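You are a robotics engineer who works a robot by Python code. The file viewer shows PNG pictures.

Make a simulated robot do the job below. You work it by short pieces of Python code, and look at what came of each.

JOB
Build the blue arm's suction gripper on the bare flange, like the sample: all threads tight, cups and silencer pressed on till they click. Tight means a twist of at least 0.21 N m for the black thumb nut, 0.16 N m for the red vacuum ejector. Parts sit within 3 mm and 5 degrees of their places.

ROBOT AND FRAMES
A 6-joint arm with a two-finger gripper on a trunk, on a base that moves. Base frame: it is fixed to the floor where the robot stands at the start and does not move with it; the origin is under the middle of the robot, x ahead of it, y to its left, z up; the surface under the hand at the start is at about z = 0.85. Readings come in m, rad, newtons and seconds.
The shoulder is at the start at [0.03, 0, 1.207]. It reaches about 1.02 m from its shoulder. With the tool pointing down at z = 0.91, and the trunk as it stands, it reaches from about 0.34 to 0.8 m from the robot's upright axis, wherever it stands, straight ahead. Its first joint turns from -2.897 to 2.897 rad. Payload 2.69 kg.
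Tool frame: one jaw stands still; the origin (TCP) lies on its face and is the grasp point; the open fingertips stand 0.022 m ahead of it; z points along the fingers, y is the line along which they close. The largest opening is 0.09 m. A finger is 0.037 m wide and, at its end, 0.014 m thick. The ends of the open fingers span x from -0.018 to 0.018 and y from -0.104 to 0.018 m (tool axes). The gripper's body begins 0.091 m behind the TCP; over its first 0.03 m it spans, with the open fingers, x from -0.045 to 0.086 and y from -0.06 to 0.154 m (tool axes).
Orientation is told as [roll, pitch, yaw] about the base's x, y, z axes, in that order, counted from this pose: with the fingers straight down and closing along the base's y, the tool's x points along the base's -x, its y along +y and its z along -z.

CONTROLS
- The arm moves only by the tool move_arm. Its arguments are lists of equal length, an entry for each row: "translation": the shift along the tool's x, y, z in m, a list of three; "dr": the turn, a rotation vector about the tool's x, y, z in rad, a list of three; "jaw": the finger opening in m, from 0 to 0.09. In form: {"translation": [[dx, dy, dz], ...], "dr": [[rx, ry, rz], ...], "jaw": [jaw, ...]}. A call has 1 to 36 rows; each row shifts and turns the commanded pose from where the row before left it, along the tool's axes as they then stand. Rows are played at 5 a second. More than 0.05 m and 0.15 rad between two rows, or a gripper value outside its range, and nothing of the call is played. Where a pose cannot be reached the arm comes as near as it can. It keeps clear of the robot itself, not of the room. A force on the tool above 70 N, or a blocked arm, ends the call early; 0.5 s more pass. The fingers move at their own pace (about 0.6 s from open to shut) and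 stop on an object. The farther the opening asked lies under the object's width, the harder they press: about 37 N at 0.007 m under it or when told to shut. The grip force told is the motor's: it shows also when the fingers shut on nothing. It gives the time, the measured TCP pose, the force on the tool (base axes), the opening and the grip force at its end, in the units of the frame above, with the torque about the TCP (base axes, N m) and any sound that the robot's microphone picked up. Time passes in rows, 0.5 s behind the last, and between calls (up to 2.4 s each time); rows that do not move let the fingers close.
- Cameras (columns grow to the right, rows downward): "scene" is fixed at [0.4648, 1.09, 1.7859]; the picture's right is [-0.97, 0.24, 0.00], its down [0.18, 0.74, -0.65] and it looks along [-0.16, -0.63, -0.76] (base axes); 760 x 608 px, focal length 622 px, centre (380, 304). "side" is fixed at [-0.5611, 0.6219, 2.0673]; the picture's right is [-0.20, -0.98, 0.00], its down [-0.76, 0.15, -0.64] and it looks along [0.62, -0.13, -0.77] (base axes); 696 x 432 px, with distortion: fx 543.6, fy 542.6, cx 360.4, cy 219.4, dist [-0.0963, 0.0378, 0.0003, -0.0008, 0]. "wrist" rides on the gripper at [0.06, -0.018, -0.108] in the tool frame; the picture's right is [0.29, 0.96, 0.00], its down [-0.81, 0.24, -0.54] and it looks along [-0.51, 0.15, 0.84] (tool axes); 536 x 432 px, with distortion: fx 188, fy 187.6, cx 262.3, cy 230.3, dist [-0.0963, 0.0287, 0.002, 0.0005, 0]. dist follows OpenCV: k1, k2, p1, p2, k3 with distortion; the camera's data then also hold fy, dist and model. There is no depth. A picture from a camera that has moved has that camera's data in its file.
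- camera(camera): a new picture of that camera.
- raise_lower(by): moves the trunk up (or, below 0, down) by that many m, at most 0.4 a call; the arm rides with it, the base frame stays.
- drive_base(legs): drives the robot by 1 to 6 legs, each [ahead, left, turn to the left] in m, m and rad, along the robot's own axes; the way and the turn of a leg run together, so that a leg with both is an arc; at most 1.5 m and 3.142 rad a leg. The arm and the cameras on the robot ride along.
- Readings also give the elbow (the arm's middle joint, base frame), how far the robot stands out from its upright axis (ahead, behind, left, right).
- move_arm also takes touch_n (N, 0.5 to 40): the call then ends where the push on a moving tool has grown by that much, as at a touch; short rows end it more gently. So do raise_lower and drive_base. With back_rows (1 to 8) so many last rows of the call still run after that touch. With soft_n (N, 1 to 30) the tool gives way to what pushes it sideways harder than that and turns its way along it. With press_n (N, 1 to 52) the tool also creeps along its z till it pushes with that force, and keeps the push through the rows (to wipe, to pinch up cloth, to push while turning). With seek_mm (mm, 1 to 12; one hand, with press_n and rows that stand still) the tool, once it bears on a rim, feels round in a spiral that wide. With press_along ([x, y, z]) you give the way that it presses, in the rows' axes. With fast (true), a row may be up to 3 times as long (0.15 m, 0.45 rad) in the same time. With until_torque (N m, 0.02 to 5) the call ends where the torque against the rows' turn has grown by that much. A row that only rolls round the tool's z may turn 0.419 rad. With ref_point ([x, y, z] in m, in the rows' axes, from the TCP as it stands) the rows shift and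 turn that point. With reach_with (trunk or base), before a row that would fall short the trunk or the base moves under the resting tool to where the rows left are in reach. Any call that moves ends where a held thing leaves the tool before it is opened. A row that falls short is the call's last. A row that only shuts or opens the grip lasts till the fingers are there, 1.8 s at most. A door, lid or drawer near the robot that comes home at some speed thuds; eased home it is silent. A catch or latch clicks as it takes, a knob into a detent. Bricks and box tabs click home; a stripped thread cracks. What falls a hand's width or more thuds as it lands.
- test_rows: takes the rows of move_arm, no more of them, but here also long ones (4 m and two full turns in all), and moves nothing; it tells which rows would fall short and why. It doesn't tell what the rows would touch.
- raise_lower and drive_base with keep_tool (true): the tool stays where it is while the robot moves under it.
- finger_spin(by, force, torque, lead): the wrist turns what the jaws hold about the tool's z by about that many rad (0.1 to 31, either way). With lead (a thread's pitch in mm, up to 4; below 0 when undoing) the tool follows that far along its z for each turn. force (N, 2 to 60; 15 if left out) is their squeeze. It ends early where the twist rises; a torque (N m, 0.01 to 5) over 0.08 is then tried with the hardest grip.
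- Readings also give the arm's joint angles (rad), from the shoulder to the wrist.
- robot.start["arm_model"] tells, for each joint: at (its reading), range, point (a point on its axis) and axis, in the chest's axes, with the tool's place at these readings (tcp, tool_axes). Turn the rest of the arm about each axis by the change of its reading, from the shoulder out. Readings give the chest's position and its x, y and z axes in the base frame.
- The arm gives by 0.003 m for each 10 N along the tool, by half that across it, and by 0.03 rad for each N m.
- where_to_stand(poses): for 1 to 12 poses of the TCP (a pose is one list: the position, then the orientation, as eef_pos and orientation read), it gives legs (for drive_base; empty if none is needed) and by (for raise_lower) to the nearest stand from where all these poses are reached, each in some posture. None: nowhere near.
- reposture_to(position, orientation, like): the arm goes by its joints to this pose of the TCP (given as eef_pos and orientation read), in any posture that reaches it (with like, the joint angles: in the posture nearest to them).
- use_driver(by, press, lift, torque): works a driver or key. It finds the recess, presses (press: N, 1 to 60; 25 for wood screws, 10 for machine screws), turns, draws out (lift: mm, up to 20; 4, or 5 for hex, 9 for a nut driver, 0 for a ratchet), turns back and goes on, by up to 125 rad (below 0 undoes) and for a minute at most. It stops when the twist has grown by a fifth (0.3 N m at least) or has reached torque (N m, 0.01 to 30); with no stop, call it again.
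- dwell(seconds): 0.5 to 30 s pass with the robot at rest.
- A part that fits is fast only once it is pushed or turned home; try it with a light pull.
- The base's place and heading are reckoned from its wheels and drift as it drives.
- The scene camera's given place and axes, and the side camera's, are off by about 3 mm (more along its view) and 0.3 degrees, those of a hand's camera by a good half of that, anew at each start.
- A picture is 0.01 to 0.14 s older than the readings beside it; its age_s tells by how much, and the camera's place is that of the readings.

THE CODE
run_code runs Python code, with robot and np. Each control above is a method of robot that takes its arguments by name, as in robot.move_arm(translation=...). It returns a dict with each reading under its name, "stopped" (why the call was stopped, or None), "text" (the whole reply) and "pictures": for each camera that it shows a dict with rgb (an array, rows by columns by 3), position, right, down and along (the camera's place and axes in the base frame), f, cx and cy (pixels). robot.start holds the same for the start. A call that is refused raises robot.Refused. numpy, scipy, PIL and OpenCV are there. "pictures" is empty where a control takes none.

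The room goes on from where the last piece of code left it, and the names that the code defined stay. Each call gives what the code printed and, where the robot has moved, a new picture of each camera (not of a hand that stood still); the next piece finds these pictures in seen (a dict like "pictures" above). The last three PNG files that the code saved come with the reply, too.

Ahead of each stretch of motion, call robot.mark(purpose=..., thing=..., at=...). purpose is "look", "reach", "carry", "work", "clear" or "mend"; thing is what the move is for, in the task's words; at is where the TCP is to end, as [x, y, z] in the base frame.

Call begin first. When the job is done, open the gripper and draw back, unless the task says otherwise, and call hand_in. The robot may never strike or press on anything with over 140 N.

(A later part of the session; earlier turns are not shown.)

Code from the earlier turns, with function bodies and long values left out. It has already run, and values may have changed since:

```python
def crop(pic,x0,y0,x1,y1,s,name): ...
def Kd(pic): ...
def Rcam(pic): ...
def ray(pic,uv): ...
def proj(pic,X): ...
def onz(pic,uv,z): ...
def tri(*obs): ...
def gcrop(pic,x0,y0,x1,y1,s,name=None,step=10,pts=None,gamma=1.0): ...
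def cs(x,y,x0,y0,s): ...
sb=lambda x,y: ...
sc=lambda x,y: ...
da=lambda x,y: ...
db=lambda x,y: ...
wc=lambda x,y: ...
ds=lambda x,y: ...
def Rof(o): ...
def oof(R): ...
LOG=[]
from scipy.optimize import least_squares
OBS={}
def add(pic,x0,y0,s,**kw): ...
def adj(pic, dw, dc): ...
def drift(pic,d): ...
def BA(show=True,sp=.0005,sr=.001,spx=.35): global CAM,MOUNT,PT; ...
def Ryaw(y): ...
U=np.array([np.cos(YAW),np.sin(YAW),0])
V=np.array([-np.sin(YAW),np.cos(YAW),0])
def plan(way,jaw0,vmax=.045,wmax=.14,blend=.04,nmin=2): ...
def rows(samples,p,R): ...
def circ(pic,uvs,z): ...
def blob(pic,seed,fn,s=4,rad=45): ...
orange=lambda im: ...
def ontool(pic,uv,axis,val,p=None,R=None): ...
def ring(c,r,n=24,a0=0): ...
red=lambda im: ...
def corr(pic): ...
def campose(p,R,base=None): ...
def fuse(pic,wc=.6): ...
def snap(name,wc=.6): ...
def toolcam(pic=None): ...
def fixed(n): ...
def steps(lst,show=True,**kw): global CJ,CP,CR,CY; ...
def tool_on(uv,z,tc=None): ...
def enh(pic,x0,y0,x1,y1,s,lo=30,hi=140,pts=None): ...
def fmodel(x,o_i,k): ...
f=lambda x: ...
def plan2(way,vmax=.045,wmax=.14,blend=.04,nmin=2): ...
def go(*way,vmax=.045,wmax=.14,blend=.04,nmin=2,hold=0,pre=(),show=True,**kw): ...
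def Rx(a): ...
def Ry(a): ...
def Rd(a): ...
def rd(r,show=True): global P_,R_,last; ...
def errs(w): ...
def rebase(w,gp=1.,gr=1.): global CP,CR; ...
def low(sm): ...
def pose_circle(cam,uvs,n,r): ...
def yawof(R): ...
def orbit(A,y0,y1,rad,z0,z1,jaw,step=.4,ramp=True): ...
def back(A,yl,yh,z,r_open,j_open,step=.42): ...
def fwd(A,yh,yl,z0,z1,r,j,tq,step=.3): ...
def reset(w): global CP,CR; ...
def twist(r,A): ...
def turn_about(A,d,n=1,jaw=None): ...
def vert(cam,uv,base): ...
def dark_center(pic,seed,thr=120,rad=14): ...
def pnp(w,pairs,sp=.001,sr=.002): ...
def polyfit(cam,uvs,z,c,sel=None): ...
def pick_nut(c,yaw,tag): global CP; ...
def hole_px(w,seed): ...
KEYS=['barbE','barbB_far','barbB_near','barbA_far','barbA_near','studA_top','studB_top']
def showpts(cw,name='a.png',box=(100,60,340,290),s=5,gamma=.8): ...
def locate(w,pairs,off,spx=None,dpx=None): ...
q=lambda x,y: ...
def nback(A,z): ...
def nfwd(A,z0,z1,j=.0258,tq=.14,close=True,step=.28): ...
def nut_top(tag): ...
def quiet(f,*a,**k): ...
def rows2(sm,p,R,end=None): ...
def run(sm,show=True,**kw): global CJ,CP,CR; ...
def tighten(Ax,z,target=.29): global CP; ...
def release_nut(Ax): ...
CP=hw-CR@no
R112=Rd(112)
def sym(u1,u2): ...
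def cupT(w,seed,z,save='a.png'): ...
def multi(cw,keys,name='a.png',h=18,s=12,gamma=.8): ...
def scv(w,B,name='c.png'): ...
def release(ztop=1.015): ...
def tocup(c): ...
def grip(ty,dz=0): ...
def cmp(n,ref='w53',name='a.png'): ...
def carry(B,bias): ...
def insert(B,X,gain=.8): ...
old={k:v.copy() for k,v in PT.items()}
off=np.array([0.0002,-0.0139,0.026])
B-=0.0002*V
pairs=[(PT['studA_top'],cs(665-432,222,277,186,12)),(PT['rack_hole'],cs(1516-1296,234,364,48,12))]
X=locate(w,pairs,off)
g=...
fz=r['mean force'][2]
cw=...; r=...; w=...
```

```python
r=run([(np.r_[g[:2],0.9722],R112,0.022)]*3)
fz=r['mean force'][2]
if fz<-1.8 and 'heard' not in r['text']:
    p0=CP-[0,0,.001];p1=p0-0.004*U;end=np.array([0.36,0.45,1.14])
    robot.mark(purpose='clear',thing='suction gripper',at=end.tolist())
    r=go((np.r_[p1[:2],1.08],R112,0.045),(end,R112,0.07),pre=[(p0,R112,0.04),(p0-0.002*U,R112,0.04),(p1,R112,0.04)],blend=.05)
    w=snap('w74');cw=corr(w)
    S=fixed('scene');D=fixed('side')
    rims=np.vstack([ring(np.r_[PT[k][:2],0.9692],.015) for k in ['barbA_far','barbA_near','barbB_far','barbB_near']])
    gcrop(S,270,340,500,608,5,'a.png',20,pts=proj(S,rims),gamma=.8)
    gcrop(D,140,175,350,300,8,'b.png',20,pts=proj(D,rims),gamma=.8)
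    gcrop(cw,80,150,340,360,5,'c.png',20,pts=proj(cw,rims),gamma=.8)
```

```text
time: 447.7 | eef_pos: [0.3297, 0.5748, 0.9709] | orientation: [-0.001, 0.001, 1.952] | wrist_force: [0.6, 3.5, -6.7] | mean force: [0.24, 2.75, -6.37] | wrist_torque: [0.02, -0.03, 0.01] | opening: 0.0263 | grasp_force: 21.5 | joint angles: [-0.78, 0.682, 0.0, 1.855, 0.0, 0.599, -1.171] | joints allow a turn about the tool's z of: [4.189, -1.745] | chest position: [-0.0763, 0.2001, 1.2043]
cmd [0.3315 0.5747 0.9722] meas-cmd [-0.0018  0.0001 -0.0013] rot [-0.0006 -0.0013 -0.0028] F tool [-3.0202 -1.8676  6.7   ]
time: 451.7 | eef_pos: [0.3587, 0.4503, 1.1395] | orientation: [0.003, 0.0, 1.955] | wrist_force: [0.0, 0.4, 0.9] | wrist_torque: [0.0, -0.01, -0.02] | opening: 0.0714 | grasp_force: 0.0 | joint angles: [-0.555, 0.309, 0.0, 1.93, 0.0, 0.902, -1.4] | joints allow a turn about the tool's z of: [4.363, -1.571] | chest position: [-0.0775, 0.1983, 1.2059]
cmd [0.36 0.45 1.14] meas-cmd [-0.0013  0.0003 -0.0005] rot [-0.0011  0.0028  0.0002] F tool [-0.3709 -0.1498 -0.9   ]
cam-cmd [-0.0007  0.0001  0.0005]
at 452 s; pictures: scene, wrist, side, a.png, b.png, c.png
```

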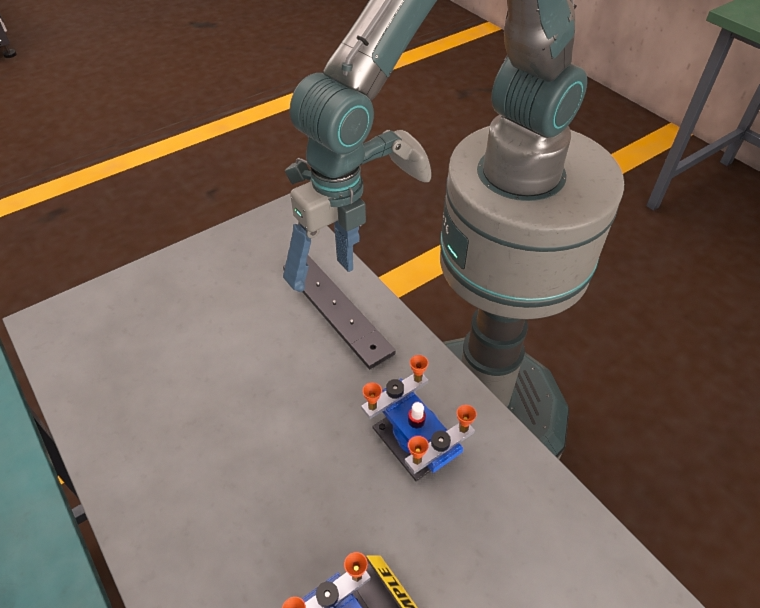

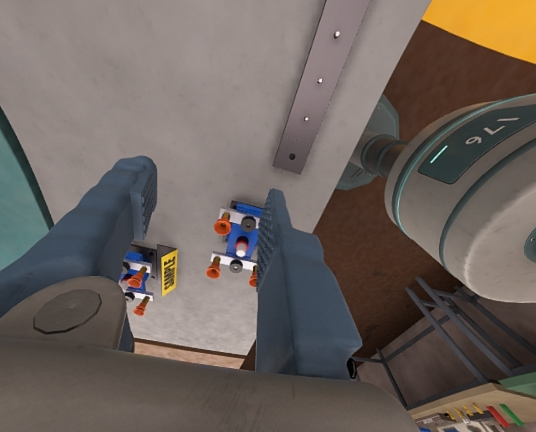

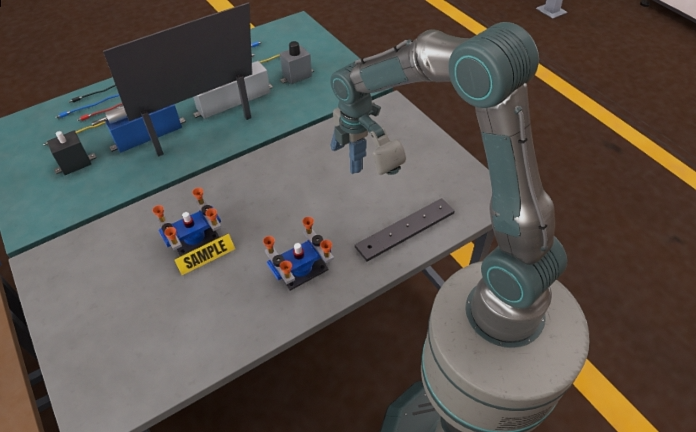

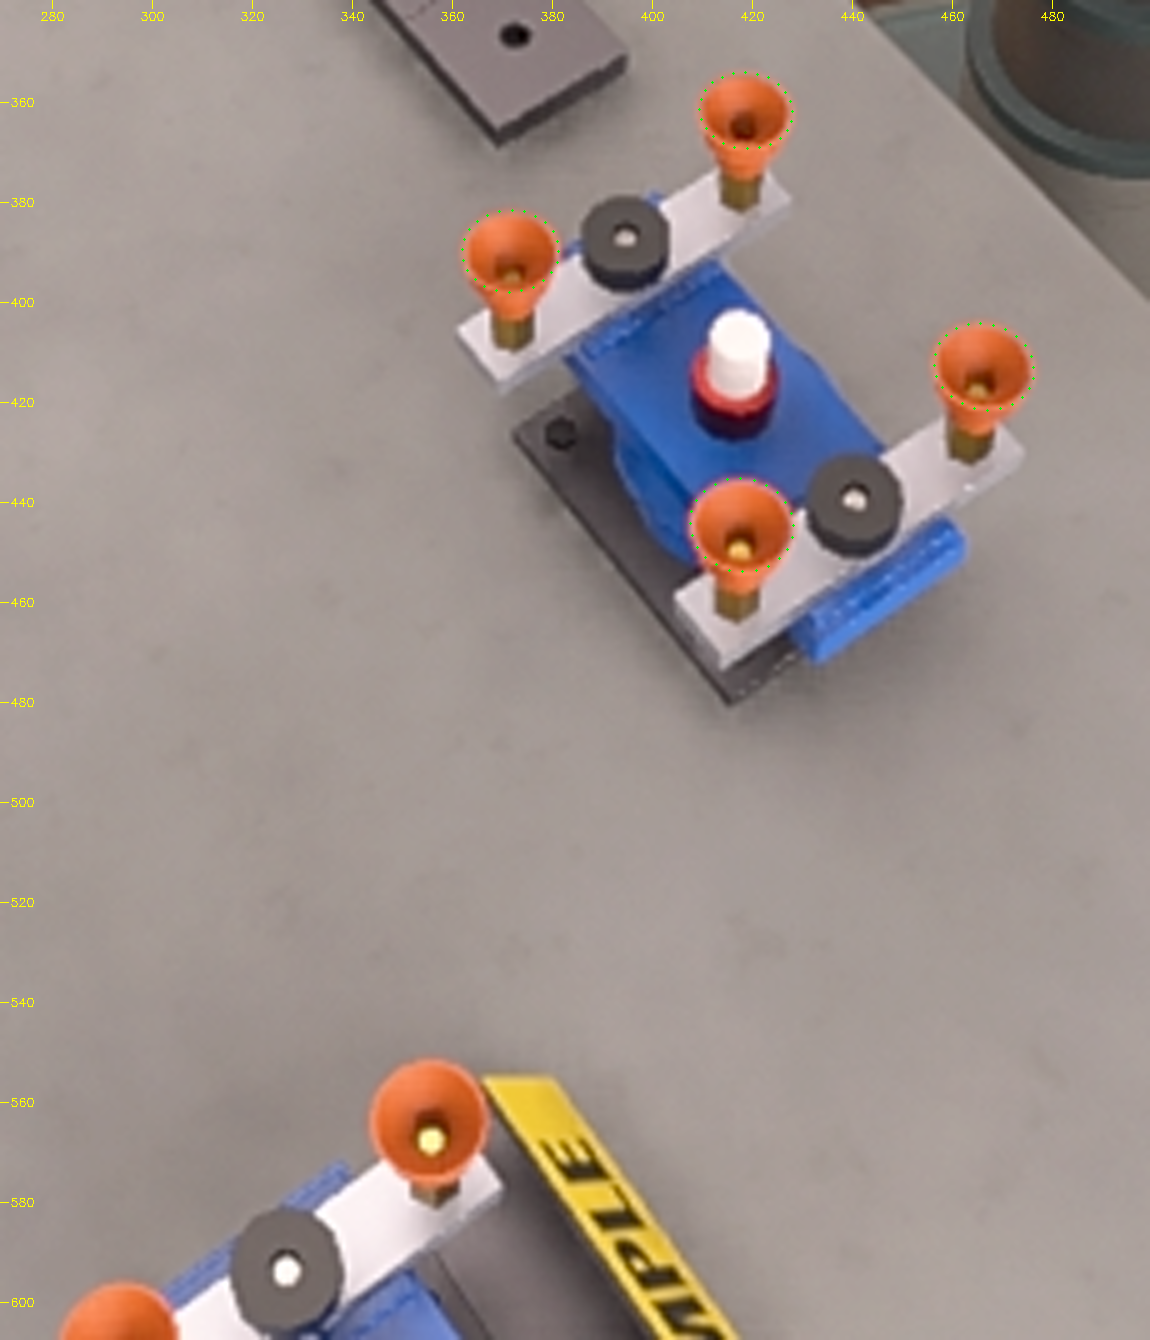

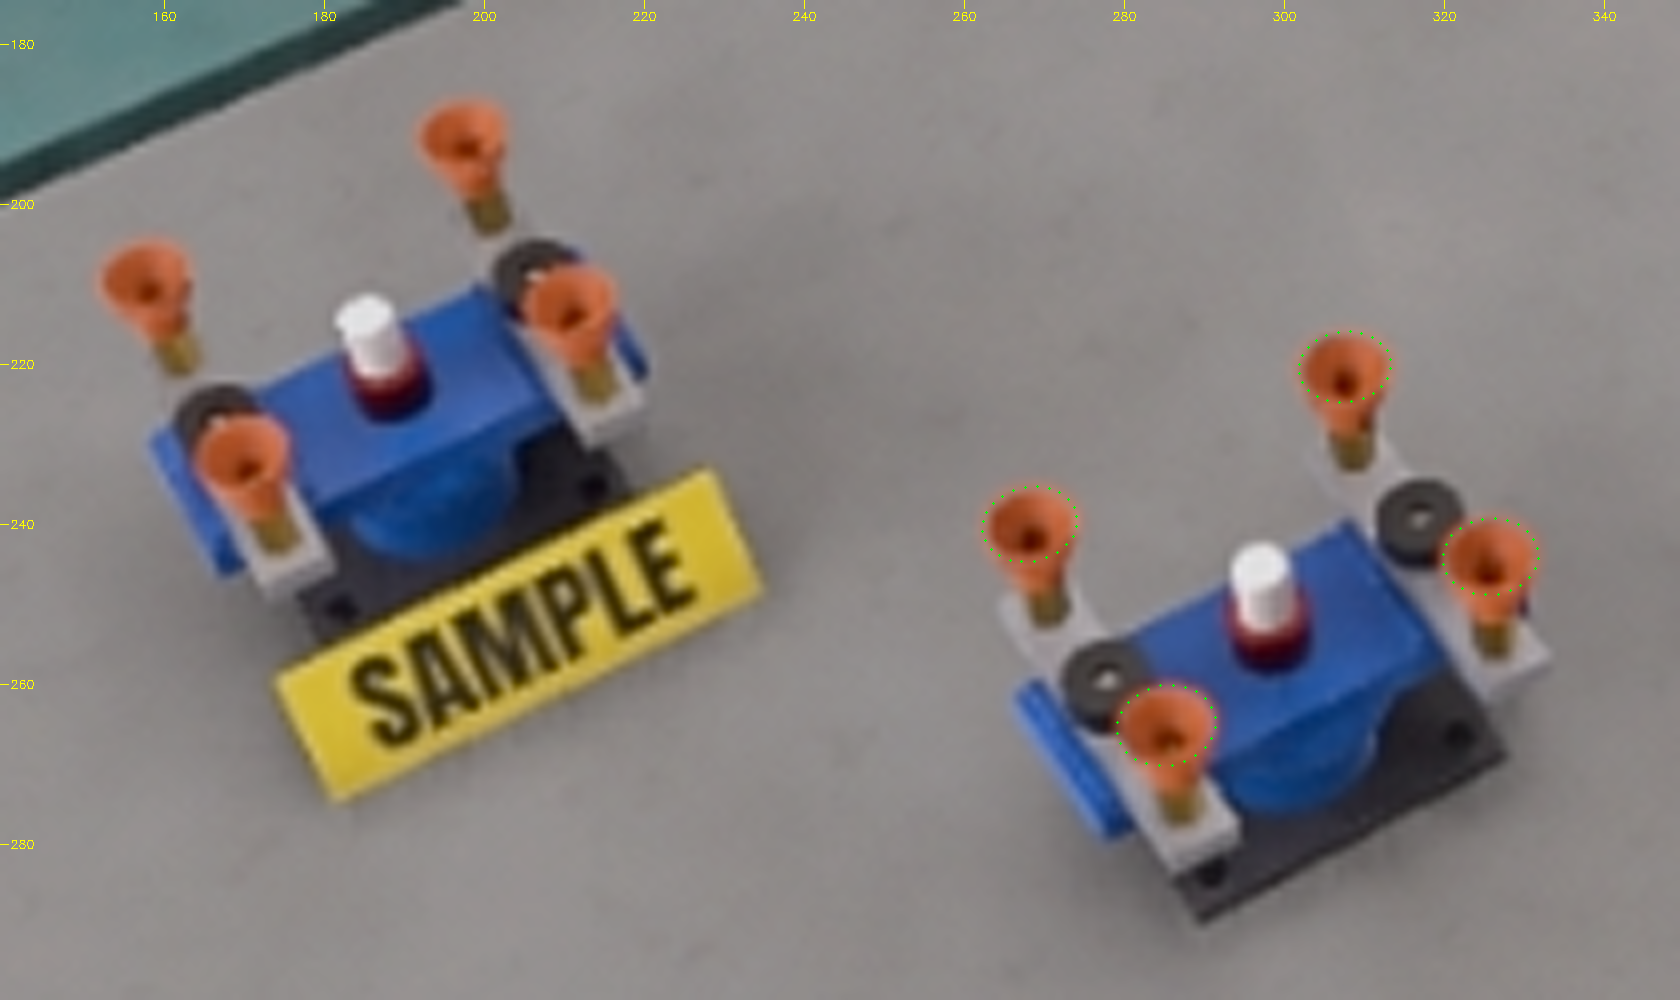

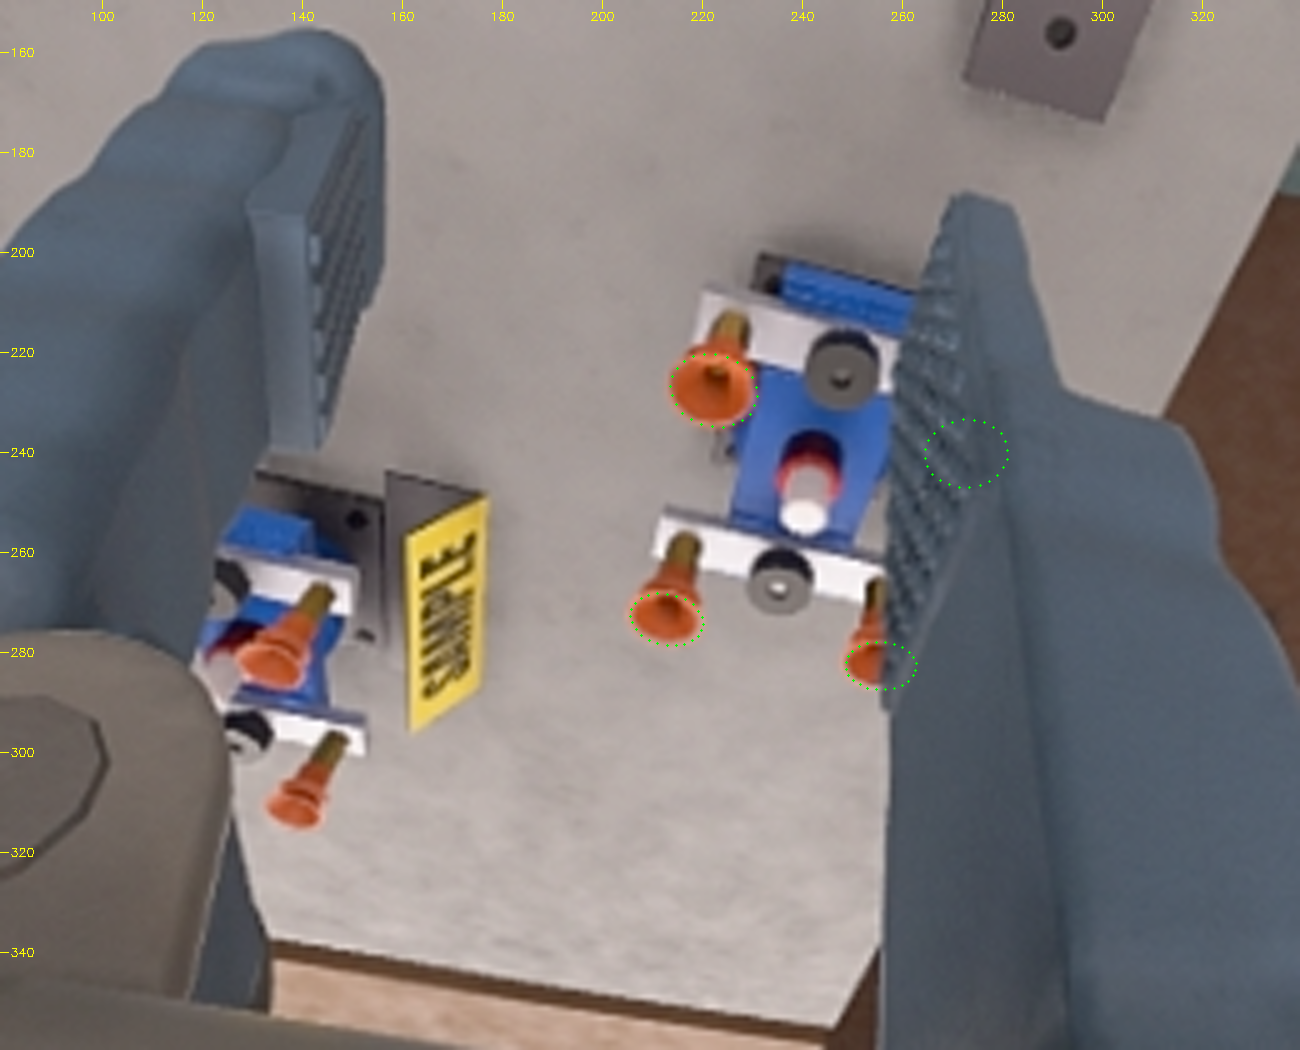

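```python
def tr(a,b):
    s=least_squares(lambda X:np.r_[proj(S,X)-cs(*a,270,340,5),proj(D,X)-cs(*b,140,175,8)],[.35,.7,.95],x_scale=.001);return s.x
sc=tr((429,1121),(570,298));ss=tr((287,1270),(537,277))
mine={'A_near':tr((745,110),(1490,556)),'A_far':tr((511,251),(1345,367)),'B_near':tr((983,367),(1166,725)),'B_far':tr((741,525),(1030,524)),
 'studA':tr((626,238),(1421,519)),'studB':tr((855,500),(1107,681)),'sil':tr((740,337),(1260,567))}
print('sample cup',sc,'sample stud',ss)
for k,v in mine.items():print(k,v)
d=sc-mine['A_near'];d[2]=0
P=np.vstack([ring(mine[k]+d,.015) for k in ['A_near','A_far','B_near','B_far']]+[ring(mine['sil']+d,.009)]+[ring(mine[k]+d+[0,0,.003],.015) for k in ['studA','studB']])
gcrop(D,145,180,230,260,14,'a.png',20,pts=proj(D,P),gamma=.8)
print([ (l['time'],l['heard']) for l in LOG if l.get('heard')])
print(max(np.linalg.norm(l['wrist_force']) for l in LOG if 'wrist_force' in l))
```

```text
sample cup [0.4246 0.8292 0.9692] sample stud [0.4666 0.8462 0.9359]
A_near [0.2588 0.5452 0.9693]
A_far [0.3442 0.5794 0.9691]
B_near [0.2151 0.6529 0.9689]
B_far [0.3006 0.6864 0.969 ]
studA [0.3023 0.5628 0.9367]
studB [0.2583 0.6704 0.9367]
sil [0.2803 0.617  0.954 ]
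[(10.3, 'thud'), (379.7, 'snap'), (395.6, 'snap'), (412.2, 'snap'), (428.1, 'snap'), (445.4, 'snap')]
18.524578267804102
at 452 s; pictures: a.png
```

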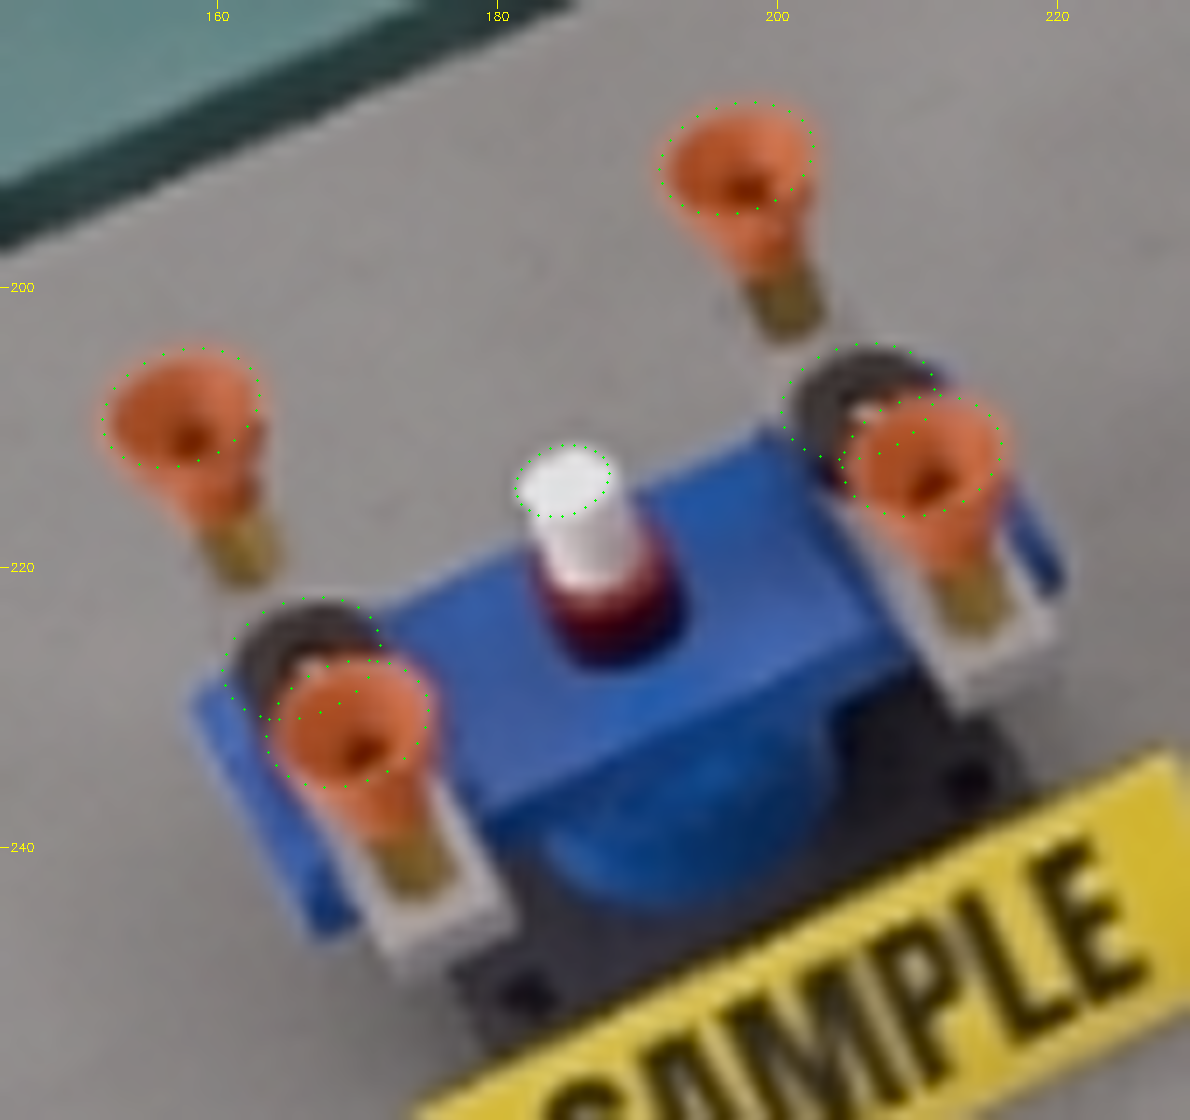

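Request:
hand_in()

```text
Handed in.
```

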